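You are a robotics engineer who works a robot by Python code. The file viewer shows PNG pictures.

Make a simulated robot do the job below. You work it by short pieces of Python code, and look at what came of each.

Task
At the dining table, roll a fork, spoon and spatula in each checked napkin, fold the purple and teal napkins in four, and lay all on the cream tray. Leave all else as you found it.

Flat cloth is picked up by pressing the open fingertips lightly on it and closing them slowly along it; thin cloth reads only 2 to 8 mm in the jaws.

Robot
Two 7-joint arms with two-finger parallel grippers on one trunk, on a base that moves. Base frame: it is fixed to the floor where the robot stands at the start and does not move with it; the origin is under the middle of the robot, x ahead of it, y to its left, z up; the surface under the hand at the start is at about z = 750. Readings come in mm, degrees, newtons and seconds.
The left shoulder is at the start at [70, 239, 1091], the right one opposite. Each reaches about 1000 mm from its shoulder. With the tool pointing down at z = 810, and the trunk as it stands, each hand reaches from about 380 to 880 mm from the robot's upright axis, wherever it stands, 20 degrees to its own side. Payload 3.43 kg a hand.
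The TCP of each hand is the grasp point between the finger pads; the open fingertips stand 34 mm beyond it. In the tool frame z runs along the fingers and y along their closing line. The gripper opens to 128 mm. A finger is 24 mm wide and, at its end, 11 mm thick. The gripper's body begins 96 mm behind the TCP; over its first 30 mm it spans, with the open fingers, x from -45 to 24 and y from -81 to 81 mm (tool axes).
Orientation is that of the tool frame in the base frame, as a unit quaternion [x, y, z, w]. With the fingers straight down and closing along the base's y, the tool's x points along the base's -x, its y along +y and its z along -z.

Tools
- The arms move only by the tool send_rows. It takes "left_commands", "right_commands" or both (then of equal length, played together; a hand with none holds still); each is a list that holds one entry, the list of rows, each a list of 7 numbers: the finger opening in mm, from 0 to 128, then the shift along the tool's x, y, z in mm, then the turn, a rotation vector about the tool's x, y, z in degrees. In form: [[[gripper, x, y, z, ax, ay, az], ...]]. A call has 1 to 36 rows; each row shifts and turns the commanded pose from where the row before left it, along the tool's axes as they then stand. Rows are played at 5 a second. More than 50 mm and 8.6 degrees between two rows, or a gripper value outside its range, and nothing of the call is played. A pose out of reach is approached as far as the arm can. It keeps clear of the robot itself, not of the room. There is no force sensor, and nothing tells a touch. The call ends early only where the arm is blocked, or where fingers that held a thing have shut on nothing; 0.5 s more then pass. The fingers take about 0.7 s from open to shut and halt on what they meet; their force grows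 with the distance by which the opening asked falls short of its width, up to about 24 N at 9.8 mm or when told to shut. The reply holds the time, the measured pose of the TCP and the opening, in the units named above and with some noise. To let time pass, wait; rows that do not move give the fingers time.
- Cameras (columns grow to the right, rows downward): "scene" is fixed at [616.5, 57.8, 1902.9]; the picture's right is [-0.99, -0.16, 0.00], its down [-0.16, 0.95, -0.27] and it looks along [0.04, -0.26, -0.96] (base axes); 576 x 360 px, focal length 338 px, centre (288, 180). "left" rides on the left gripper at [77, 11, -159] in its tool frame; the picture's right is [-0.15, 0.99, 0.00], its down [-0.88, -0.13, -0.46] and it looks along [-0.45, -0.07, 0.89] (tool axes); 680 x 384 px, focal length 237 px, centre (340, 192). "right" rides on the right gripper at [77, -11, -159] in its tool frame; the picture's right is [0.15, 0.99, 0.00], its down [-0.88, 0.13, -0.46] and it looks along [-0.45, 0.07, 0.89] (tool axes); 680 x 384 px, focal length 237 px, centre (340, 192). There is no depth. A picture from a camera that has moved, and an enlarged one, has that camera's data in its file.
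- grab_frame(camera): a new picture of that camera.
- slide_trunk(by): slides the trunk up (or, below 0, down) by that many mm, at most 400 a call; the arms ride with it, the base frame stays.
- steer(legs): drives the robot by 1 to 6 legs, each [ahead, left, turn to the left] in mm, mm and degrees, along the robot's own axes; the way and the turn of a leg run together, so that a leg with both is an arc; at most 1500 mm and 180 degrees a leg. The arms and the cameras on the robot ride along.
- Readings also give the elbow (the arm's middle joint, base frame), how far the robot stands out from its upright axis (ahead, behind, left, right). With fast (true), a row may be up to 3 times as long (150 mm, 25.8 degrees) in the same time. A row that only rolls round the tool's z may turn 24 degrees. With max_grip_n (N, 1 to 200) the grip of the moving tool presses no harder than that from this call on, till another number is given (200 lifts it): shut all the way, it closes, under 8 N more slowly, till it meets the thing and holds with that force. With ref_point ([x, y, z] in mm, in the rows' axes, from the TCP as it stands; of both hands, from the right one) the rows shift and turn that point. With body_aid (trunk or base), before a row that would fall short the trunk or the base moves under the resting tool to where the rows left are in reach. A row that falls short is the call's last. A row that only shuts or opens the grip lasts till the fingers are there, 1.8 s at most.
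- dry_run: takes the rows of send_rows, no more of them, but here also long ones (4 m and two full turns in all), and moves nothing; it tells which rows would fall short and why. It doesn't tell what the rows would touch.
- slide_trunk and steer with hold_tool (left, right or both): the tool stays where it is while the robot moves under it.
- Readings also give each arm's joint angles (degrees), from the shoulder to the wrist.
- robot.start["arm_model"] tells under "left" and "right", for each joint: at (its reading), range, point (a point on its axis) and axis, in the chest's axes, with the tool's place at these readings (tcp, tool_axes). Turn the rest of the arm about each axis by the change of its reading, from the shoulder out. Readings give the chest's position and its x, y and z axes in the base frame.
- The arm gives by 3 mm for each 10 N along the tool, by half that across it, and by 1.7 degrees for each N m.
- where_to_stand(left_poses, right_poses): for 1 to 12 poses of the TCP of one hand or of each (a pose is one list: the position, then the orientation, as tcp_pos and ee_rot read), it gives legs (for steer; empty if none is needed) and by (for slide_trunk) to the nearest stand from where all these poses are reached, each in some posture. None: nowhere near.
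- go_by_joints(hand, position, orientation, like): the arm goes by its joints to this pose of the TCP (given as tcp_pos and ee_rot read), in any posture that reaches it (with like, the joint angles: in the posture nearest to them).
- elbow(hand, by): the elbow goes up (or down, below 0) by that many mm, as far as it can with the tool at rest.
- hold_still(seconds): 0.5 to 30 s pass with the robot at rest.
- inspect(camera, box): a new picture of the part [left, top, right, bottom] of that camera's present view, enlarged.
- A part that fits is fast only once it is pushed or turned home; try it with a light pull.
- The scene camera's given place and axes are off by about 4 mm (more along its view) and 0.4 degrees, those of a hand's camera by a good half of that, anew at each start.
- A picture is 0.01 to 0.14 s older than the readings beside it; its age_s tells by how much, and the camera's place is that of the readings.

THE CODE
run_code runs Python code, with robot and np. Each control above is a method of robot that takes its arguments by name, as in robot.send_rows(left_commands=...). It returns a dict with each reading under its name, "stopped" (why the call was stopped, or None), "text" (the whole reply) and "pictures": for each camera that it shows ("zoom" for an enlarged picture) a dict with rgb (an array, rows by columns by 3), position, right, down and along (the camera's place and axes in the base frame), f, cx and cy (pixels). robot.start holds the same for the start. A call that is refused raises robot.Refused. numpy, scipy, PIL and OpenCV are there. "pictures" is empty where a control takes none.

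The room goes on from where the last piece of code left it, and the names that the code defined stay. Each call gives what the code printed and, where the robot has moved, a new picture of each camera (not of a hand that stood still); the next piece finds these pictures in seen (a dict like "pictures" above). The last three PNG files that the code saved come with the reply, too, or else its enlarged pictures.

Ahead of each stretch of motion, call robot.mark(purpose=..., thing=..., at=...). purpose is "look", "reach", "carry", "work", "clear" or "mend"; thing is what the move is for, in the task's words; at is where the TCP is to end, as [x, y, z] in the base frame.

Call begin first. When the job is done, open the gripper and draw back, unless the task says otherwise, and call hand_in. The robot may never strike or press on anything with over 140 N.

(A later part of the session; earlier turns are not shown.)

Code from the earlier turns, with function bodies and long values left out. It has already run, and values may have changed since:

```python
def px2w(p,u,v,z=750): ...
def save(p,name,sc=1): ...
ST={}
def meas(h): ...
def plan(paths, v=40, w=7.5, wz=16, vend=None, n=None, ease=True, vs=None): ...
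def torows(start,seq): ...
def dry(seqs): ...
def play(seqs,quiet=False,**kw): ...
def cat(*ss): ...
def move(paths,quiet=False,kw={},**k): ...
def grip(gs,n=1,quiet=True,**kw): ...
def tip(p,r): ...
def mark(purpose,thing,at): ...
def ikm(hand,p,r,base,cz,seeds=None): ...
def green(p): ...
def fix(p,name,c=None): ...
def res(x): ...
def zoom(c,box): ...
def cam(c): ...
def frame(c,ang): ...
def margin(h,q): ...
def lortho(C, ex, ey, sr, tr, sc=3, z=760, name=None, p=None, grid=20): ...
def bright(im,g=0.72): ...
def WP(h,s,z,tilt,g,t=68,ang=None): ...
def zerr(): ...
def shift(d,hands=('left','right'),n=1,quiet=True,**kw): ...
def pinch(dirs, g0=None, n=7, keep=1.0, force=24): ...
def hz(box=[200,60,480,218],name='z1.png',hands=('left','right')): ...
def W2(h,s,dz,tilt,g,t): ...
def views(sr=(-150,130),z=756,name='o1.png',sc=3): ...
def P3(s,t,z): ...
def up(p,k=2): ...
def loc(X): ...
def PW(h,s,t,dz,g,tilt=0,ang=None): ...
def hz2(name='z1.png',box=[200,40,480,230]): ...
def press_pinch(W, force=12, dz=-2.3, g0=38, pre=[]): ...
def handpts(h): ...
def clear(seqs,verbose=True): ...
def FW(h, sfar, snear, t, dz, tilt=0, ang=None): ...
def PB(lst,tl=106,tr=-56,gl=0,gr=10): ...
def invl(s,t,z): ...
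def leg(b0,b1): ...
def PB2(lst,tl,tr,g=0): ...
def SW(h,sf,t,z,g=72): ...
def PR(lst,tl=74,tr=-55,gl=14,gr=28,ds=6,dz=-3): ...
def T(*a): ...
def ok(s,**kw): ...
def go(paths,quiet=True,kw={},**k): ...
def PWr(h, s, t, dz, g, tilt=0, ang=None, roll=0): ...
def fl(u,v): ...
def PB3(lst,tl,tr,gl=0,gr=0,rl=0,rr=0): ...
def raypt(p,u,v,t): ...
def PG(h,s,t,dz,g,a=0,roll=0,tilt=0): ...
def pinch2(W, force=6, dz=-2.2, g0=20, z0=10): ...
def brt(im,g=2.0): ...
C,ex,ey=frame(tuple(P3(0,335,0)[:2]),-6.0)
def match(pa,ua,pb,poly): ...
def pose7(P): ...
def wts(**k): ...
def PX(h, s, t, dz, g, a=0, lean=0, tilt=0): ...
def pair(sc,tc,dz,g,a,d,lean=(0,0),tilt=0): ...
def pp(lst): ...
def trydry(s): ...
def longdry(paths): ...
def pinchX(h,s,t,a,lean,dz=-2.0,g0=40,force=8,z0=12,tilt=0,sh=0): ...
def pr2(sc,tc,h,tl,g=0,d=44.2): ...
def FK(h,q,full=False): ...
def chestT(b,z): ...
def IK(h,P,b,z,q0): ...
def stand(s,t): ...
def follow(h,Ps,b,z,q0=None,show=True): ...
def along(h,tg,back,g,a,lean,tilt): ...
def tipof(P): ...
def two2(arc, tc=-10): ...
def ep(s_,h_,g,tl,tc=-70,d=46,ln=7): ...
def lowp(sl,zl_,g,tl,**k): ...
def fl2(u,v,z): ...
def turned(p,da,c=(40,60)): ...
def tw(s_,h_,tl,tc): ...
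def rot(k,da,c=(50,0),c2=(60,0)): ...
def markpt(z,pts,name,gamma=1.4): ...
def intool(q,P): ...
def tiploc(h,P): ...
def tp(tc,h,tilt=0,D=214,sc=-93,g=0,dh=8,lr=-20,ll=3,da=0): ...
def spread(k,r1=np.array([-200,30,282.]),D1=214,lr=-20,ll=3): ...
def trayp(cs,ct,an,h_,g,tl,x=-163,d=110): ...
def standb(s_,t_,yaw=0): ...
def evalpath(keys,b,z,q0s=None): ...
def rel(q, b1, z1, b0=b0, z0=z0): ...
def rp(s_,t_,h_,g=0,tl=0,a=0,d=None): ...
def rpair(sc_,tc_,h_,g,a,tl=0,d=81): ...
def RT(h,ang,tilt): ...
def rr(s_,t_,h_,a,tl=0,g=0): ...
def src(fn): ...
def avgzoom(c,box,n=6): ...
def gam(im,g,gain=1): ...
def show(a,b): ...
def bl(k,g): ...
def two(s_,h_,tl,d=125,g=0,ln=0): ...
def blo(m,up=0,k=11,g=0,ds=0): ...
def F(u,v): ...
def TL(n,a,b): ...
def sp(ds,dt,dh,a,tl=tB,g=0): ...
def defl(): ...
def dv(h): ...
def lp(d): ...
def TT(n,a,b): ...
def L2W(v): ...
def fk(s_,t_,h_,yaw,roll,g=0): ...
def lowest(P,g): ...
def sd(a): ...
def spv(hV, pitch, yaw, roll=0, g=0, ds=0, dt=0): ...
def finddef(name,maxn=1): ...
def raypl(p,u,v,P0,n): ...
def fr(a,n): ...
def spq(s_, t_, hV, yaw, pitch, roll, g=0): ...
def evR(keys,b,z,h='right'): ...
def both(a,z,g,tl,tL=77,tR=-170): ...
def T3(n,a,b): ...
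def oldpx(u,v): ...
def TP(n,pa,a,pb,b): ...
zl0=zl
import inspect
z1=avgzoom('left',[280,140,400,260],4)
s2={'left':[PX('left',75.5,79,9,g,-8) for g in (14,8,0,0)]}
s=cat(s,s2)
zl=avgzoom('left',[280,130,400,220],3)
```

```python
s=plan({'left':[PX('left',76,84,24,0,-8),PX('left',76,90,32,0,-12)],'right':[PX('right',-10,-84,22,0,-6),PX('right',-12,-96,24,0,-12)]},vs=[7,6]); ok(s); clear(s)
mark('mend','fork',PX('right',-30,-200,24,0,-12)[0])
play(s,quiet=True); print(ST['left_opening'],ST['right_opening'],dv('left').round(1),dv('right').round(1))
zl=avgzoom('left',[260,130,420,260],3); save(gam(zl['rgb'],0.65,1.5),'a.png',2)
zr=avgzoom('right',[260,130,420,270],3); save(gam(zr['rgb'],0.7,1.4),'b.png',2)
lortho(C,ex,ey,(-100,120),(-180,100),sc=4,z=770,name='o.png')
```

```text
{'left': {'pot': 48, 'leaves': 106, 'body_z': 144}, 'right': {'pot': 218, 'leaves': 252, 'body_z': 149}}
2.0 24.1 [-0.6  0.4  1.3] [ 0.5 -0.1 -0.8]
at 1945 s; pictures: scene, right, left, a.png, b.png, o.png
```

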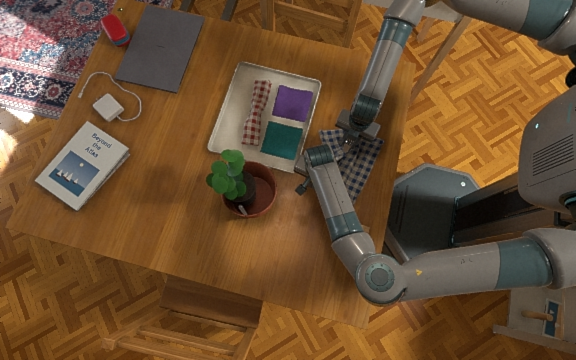

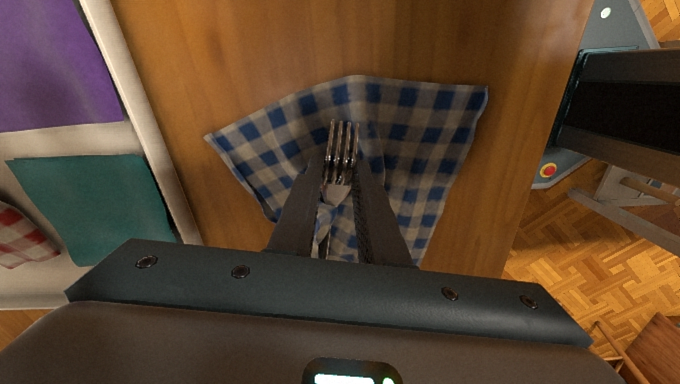

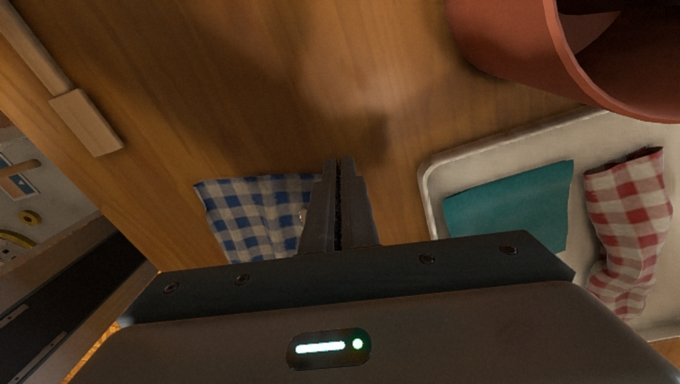

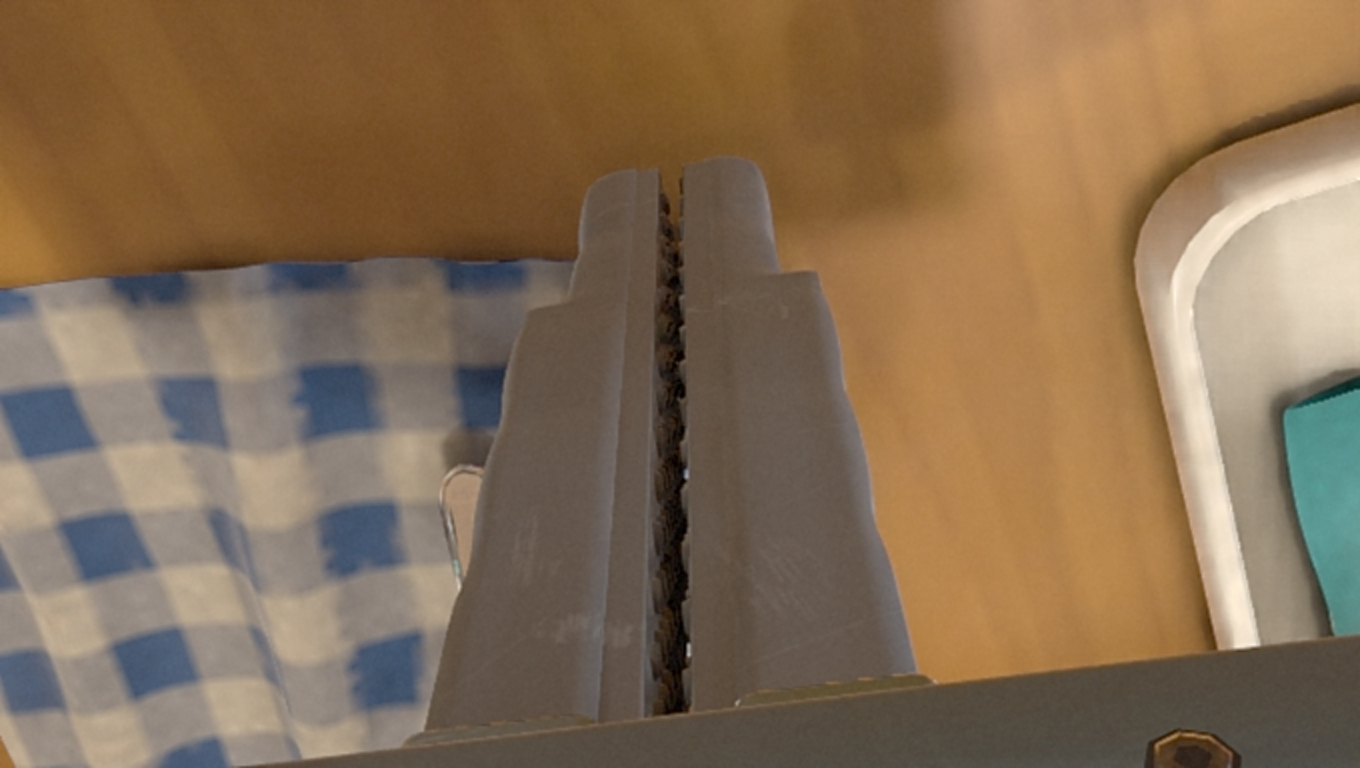

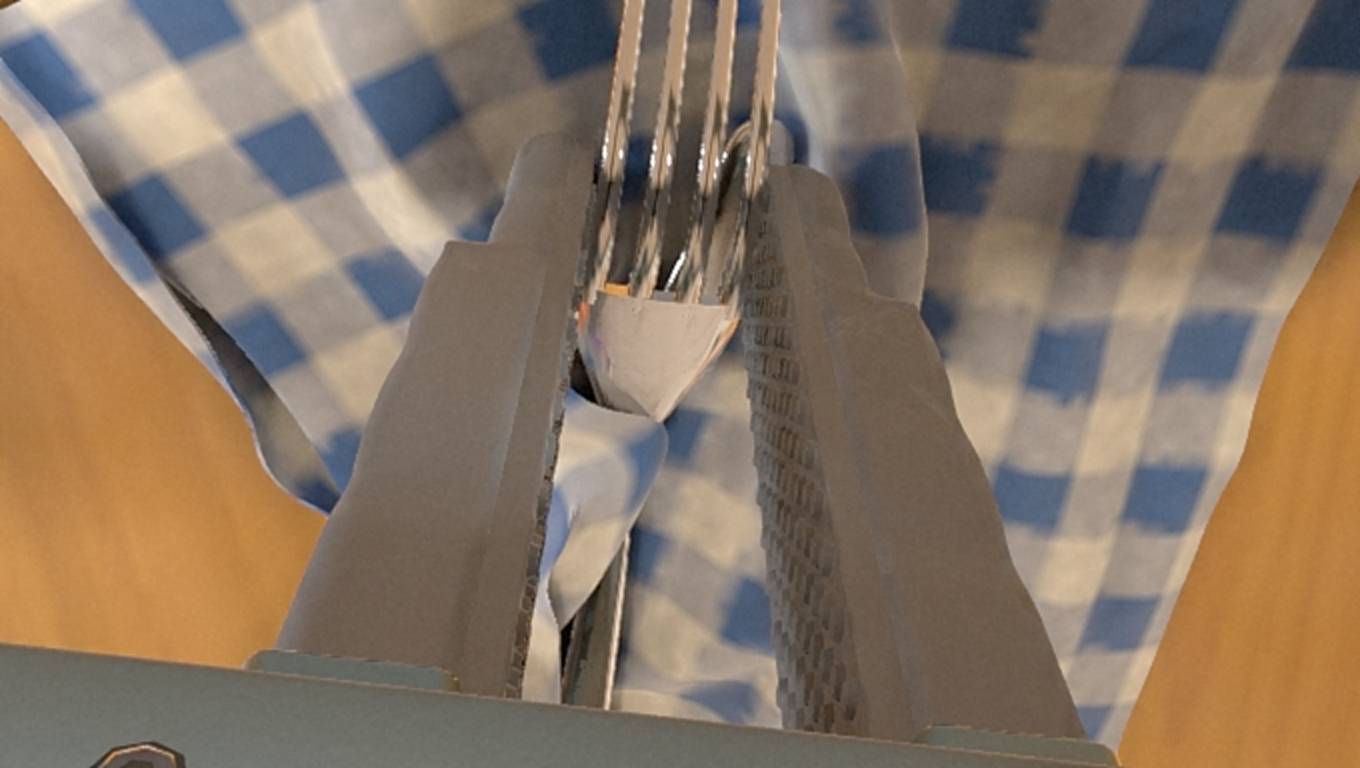

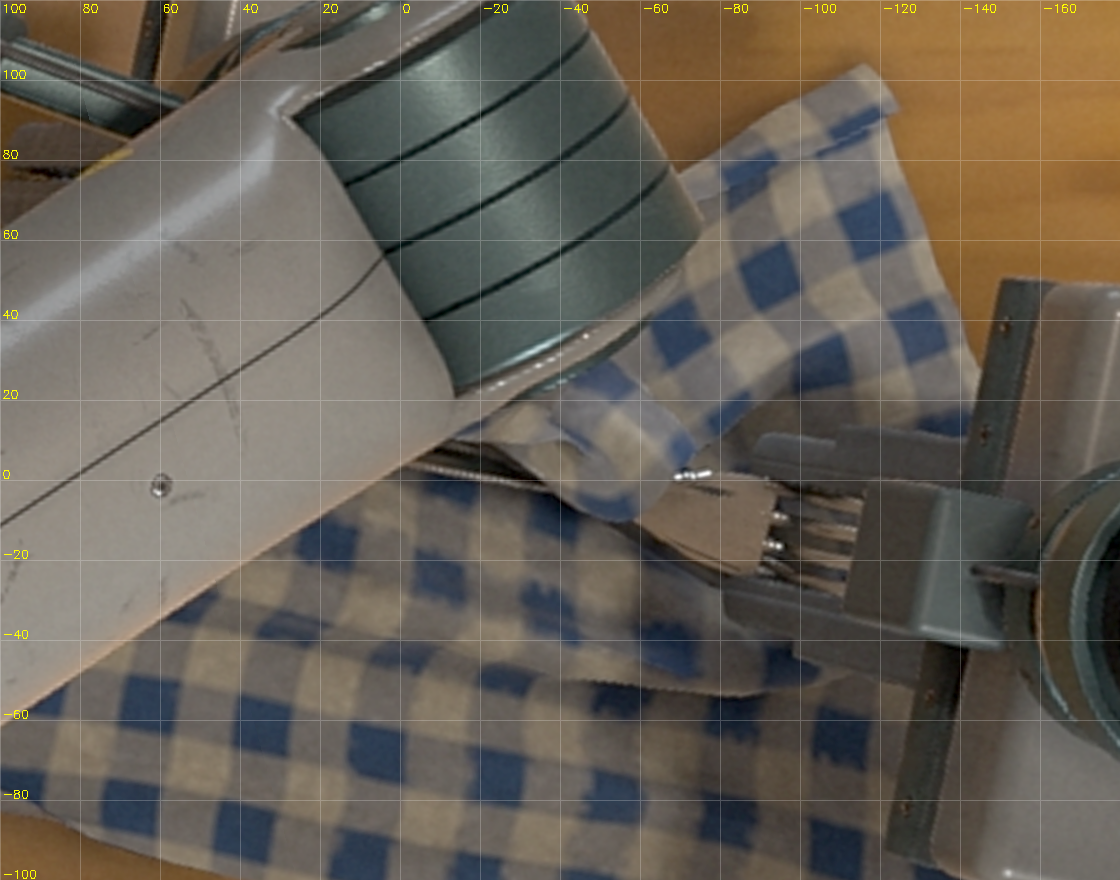

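```python
b0={'left':np.array([0,1.0,1.2]),'right':np.array([0.2,0.1,-0.7])}
def ld(): return (dv('left')-b0['left']).round(1),(dv('right')-b0['right']).round(1)
P=np.array([-12.,-96.]); 
for k,(a,st) in enumerate([(-16,8),(-20,8),(-22,8),(-22,8)]):
    P=P-st*np.array([np.sin(np.radians(-a+2)),np.cos(np.radians(-a+2))])
    s=plan({'right':[PX('right',*P,24+2*k,0,a)]},vs=[5]); ok(s); play(s,quiet=True)
    l,r_=ld(); print(P.round(),ST['left_opening'],ST['right_opening'],l,r_)
    if max(np.linalg.norm(l),np.linalg.norm(r_))>3.5: break
zl=avgzoom('left',[260,130,420,260],3); save(gam(zl['rgb'],0.65,1.5),'a.png',2)
zr=avgzoom('right',[260,130,420,270],3); save(gam(zr['rgb'],0.7,1.4),'b.png',2)
lortho(C,ex,ey,(-100,120),(-180,100),sc=4,z=770,name='o.png')
```

```text
[ -14. -104.] 2.0 23.8 [-0.3 -0.1 -0.1] [ 0.3  0.2 -0. ]
[ -17. -111.] 2.0 23.8 [-0.5 -0.5  0. ] [ 0.1 -0.  -0.2]
[ -21. -118.] 2.0 23.8 [-0.5 -0.6 -0.1] [ 0.6 -0.1 -0. ]
[ -24. -126.] 2.0 23.8 [-0.6 -0.9  0. ] [ 0.6  0.4 -0.1]
at 1949 s; pictures: scene, right, a.png, b.png, o.png
```

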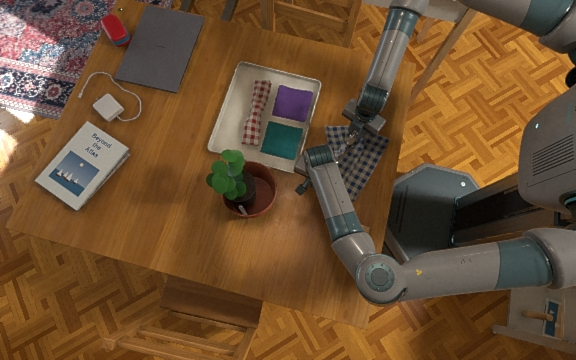

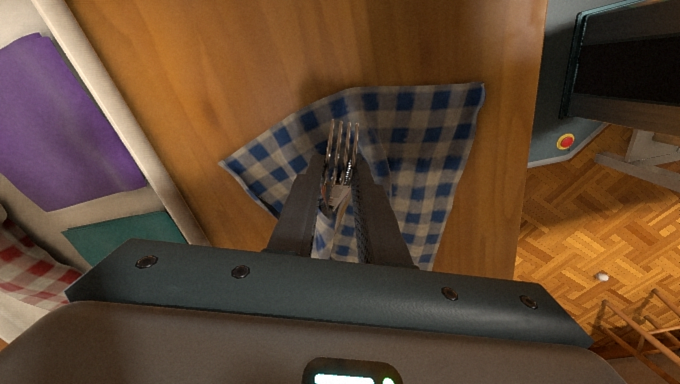

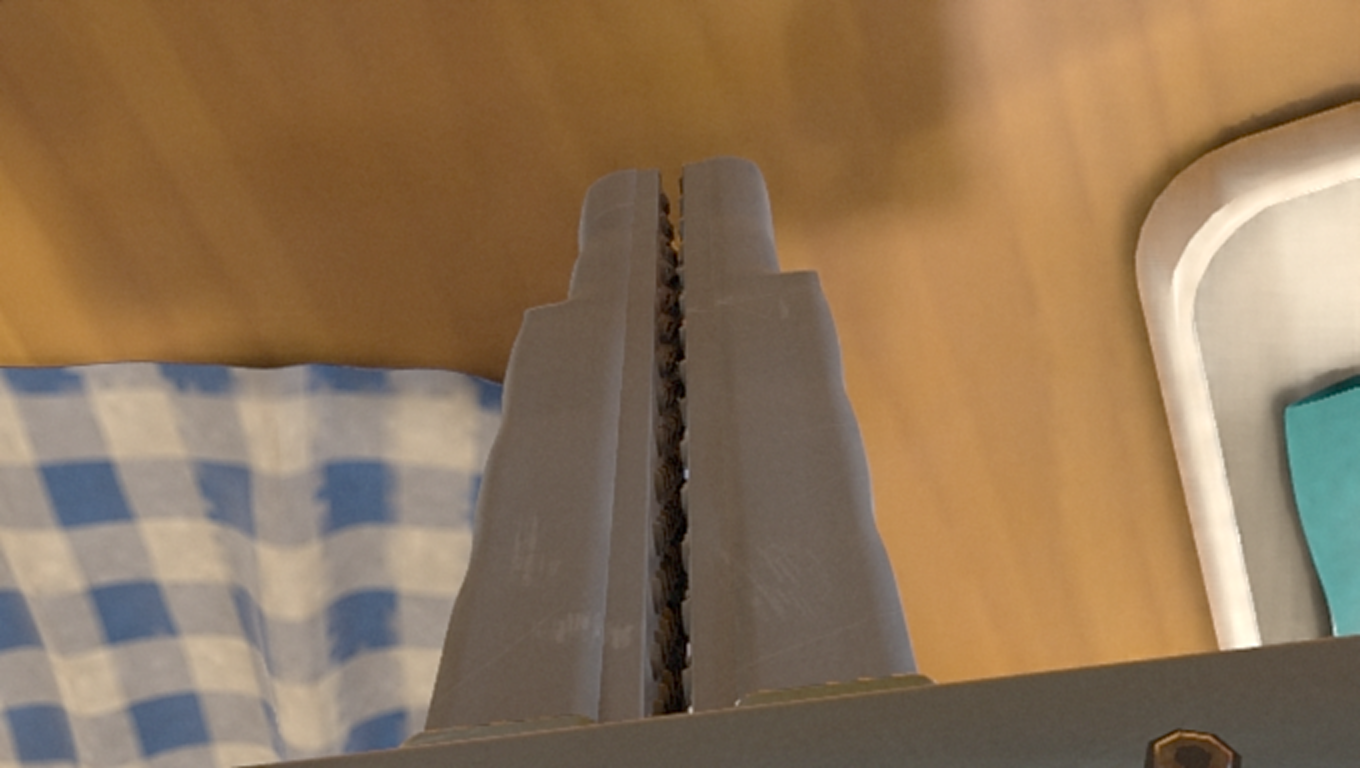

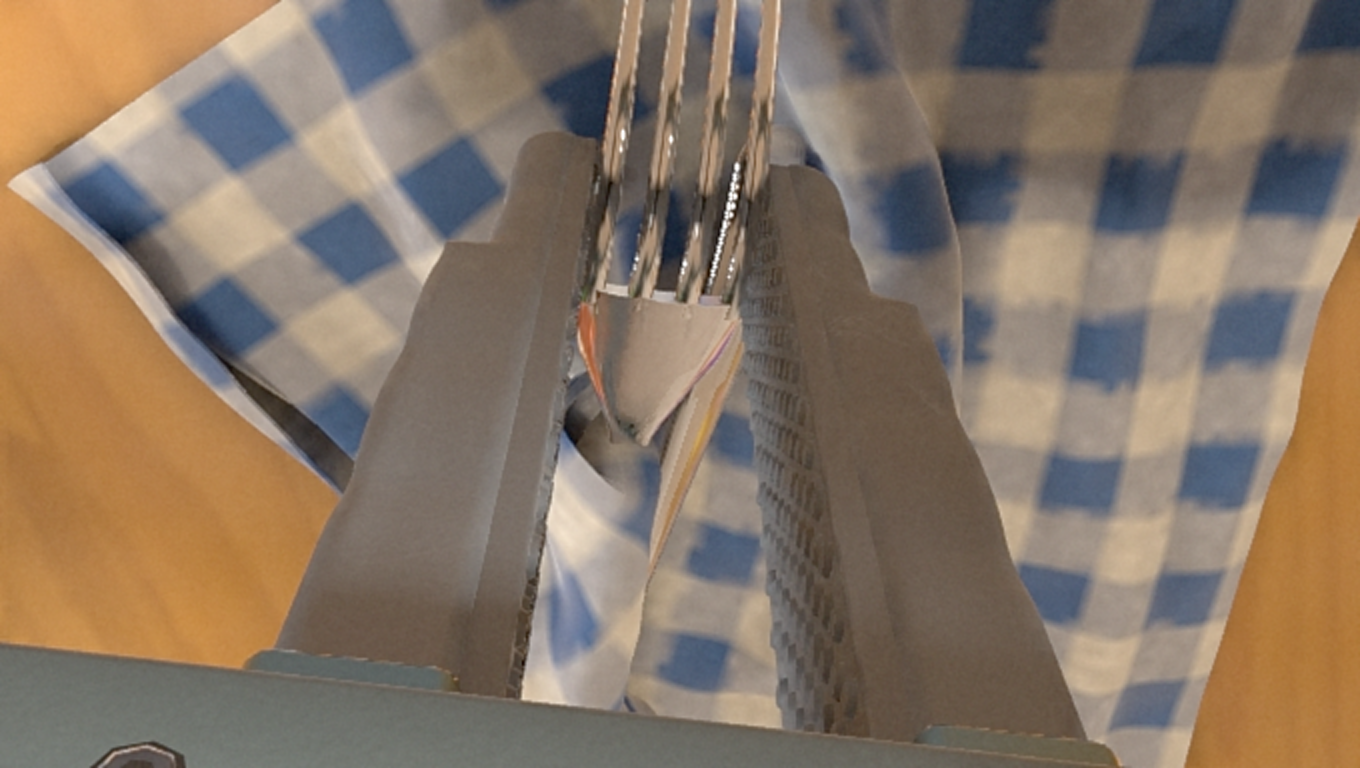

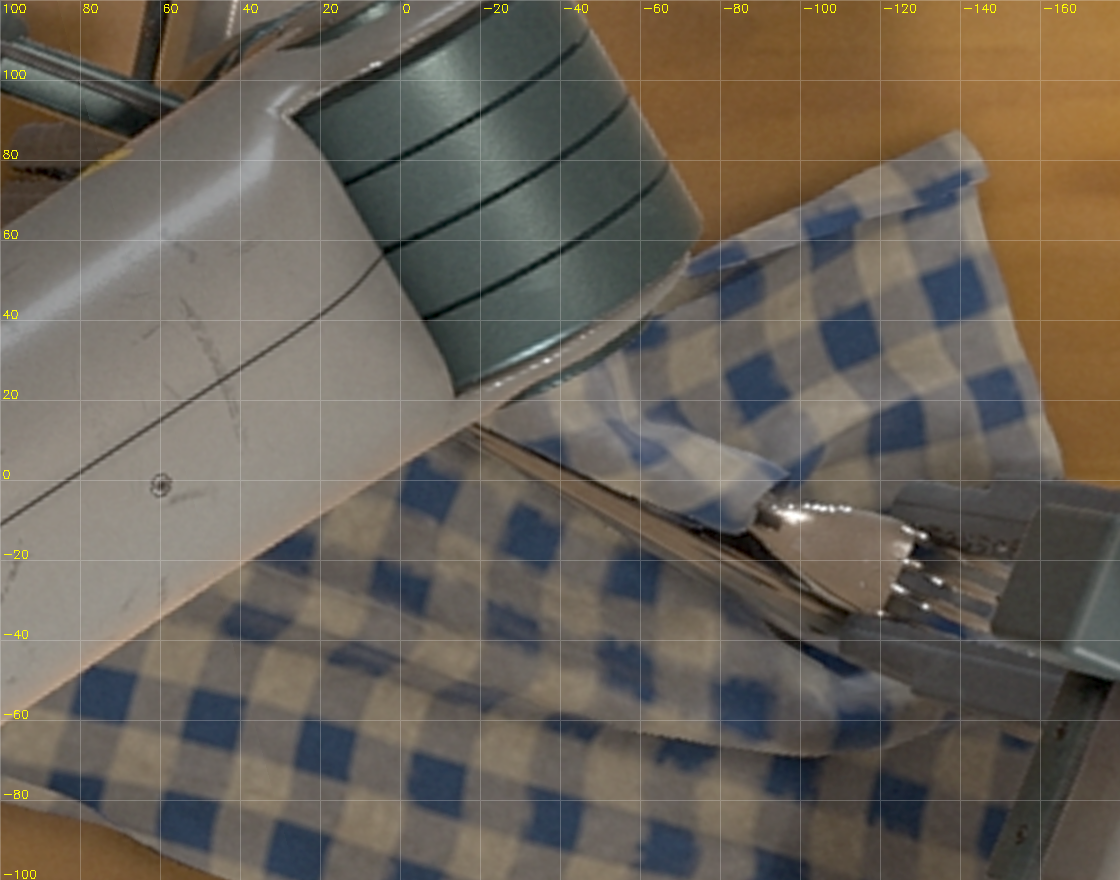

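```python
def pull(steps,a=-22,h=30,lim=4.0,st=8):
    global P
    for k in range(steps):
        P=P-st*np.array([np.sin(np.radians(-a+2)),np.cos(np.radians(-a+2))])
        s=plan({'right':[PX('right',*P,h,0,a)]},vs=[5]); ok(s); play(s,quiet=True)
        l,r_=ld(); print(P.round(),ST['left_opening'],ST['right_opening'],l,r_)
        if max(np.linalg.norm(l),np.linalg.norm(r_))>lim: break
def look3():
    global zl,zr
    zl=avgzoom('left',[260,130,420,260],3); save(gam(zl['rgb'],0.65,1.5),'a.png',2)
    zr=avgzoom('right',[260,130,420,270],3); save(gam(zr['rgb'],0.7,1.4),'b.png',2)
    lortho(C,ex,ey,(-120,120),(-260,60),sc=4,z=775,name='o.png')
pull(4); look3()
```

```text
[ -27. -133.] 2.0 23.8 [-0.1 -0.  -0.4] [ 0.2 -0.7 -0.1]
[ -30. -140.] 2.0 23.8 [ 0.1 -1.  -0.4] [ 0.5 -0.5 -0.1]
[ -34. -148.] 2.0 23.8 [-0.1 -0.2 -0.4] [ 0.3 -0.7 -0.4]
[ -37. -155.] 2.0 23.8 [-0.2 -0.3 -0.4] [ 0.4 -0.6 -0.3]
at 1953 s; pictures: scene, right, a.png, b.png, o.png
```

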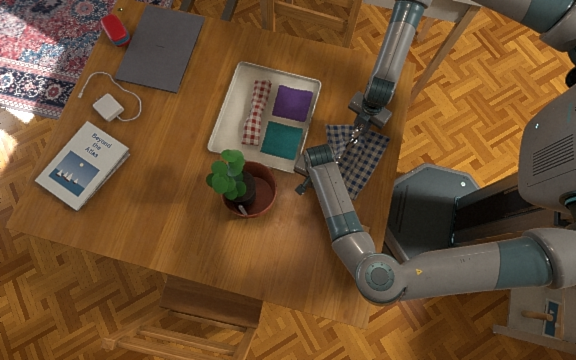

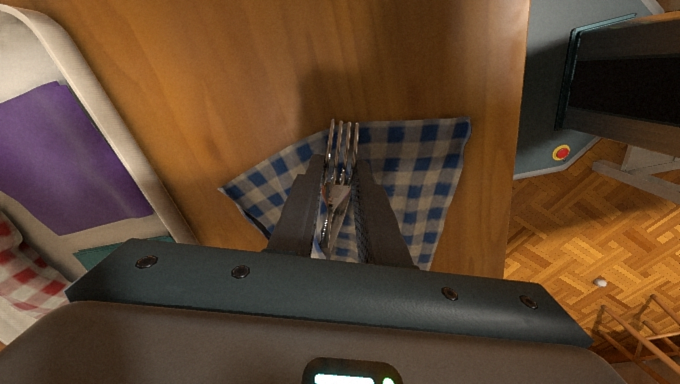

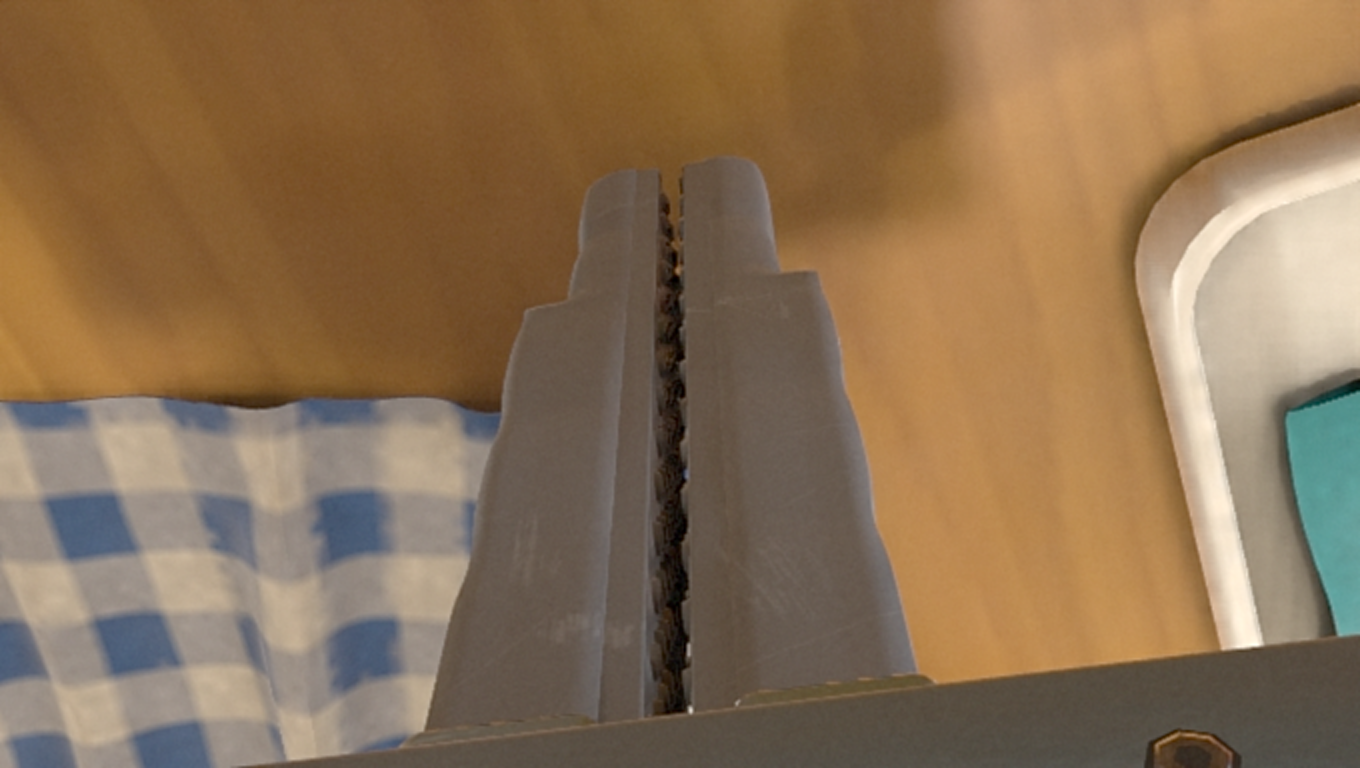

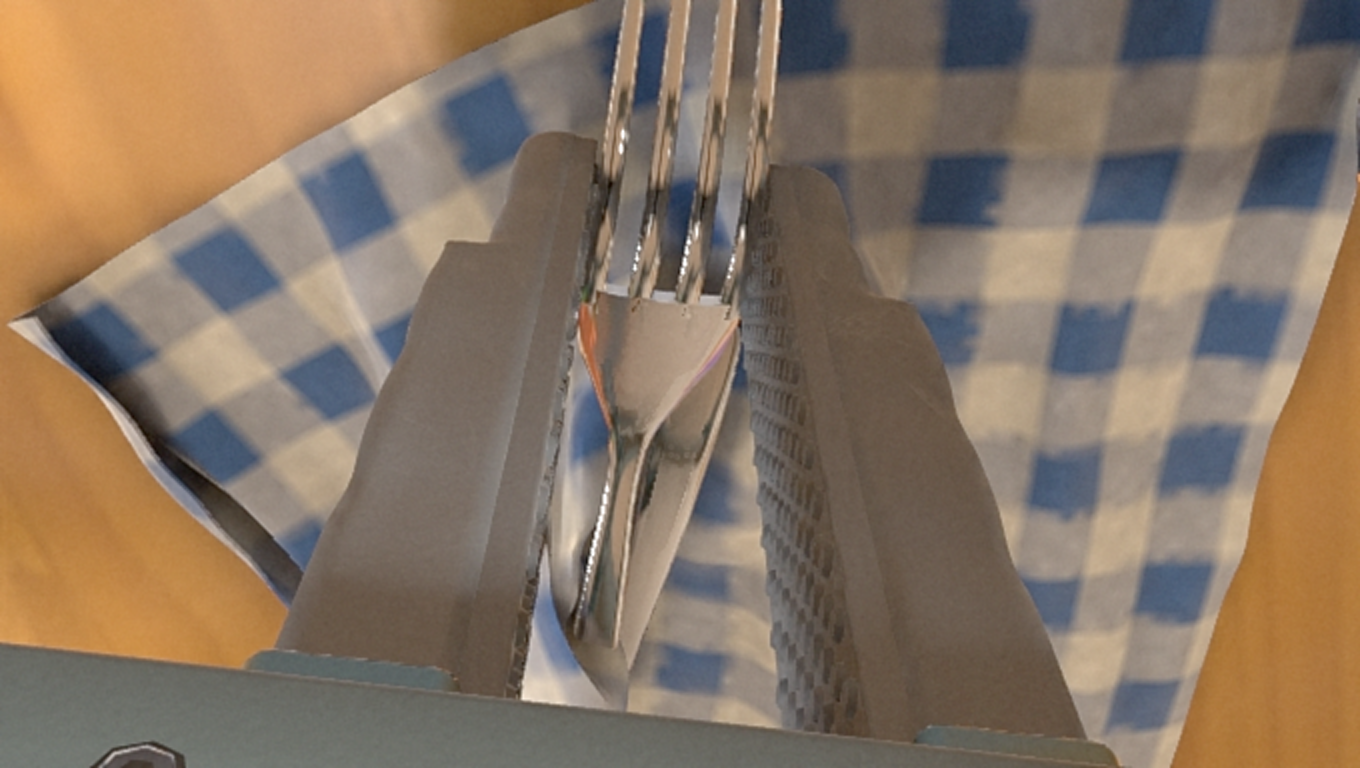

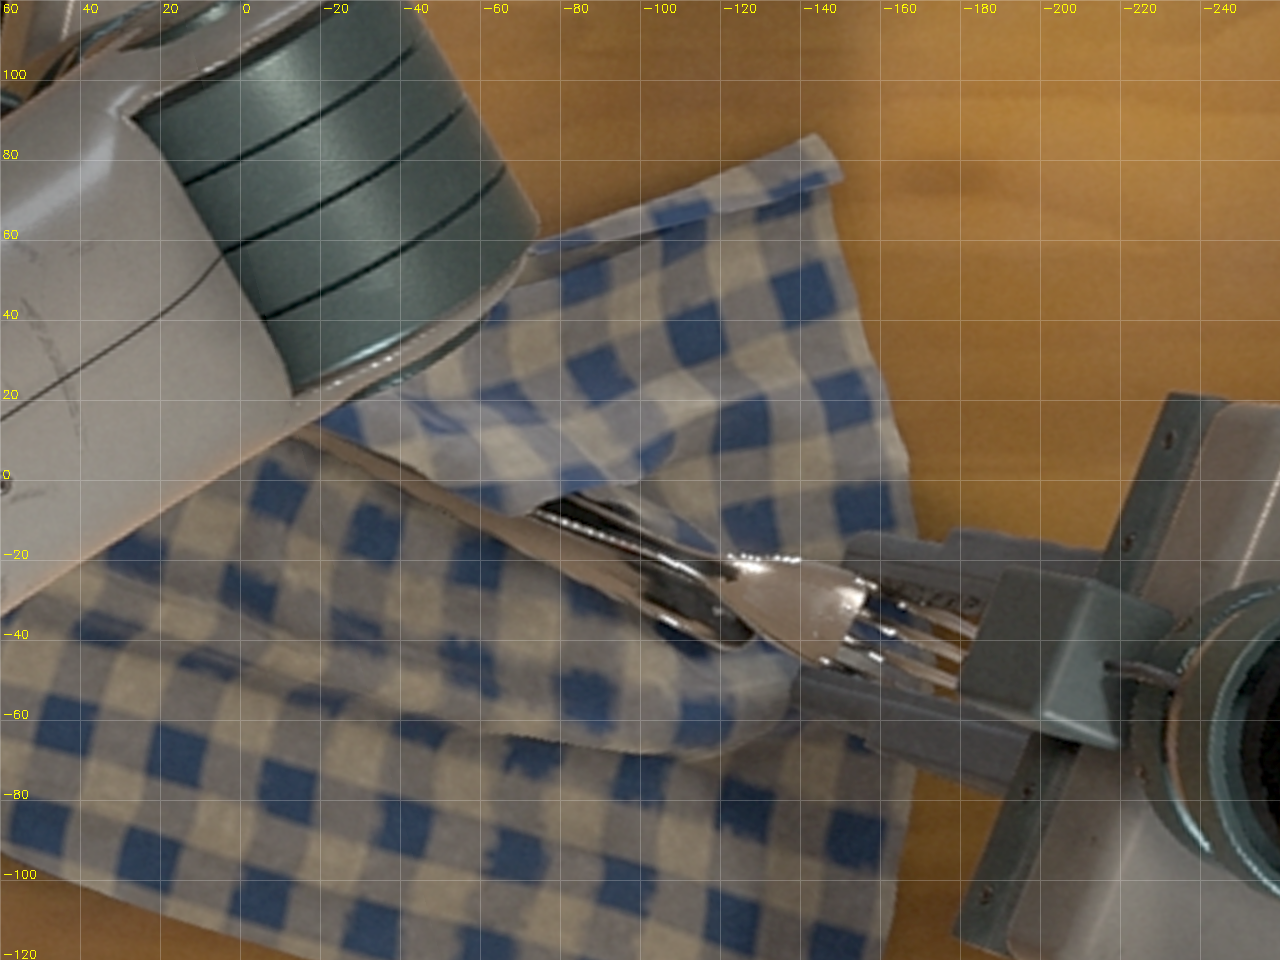

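```python
pull(2,st=14,lim=3); 
l,r_=ld()
if max(np.linalg.norm(l),np.linalg.norm(r_))<2: pull(3,st=20,lim=3,h=33)
look3()
```

```text
[ -43. -168.] 2.0 23.8 [-0.2 -0.3 -0.4] [ 0.3 -0.2 -0.4]
[ -48. -180.] 2.0 23.8 [-0.2 -0.7  0.1] [-0.  -0.4  0.1]
[ -57. -199.] 2.0 23.8 [-0.3 -0.9  0. ] [ 0.4 -1.1 -0.2]
[ -65. -217.] 2.0 23.8 [-0.7 -1.9  0.1] [ 1.1 -0.4  0.4]
[ -73. -235.] 2.0 23.8 [-0.1 -0.7  0.1] [ 0.3 -0.  -0.1]
at 1960 s; pictures: scene, right, a.png, b.png, o.png
```

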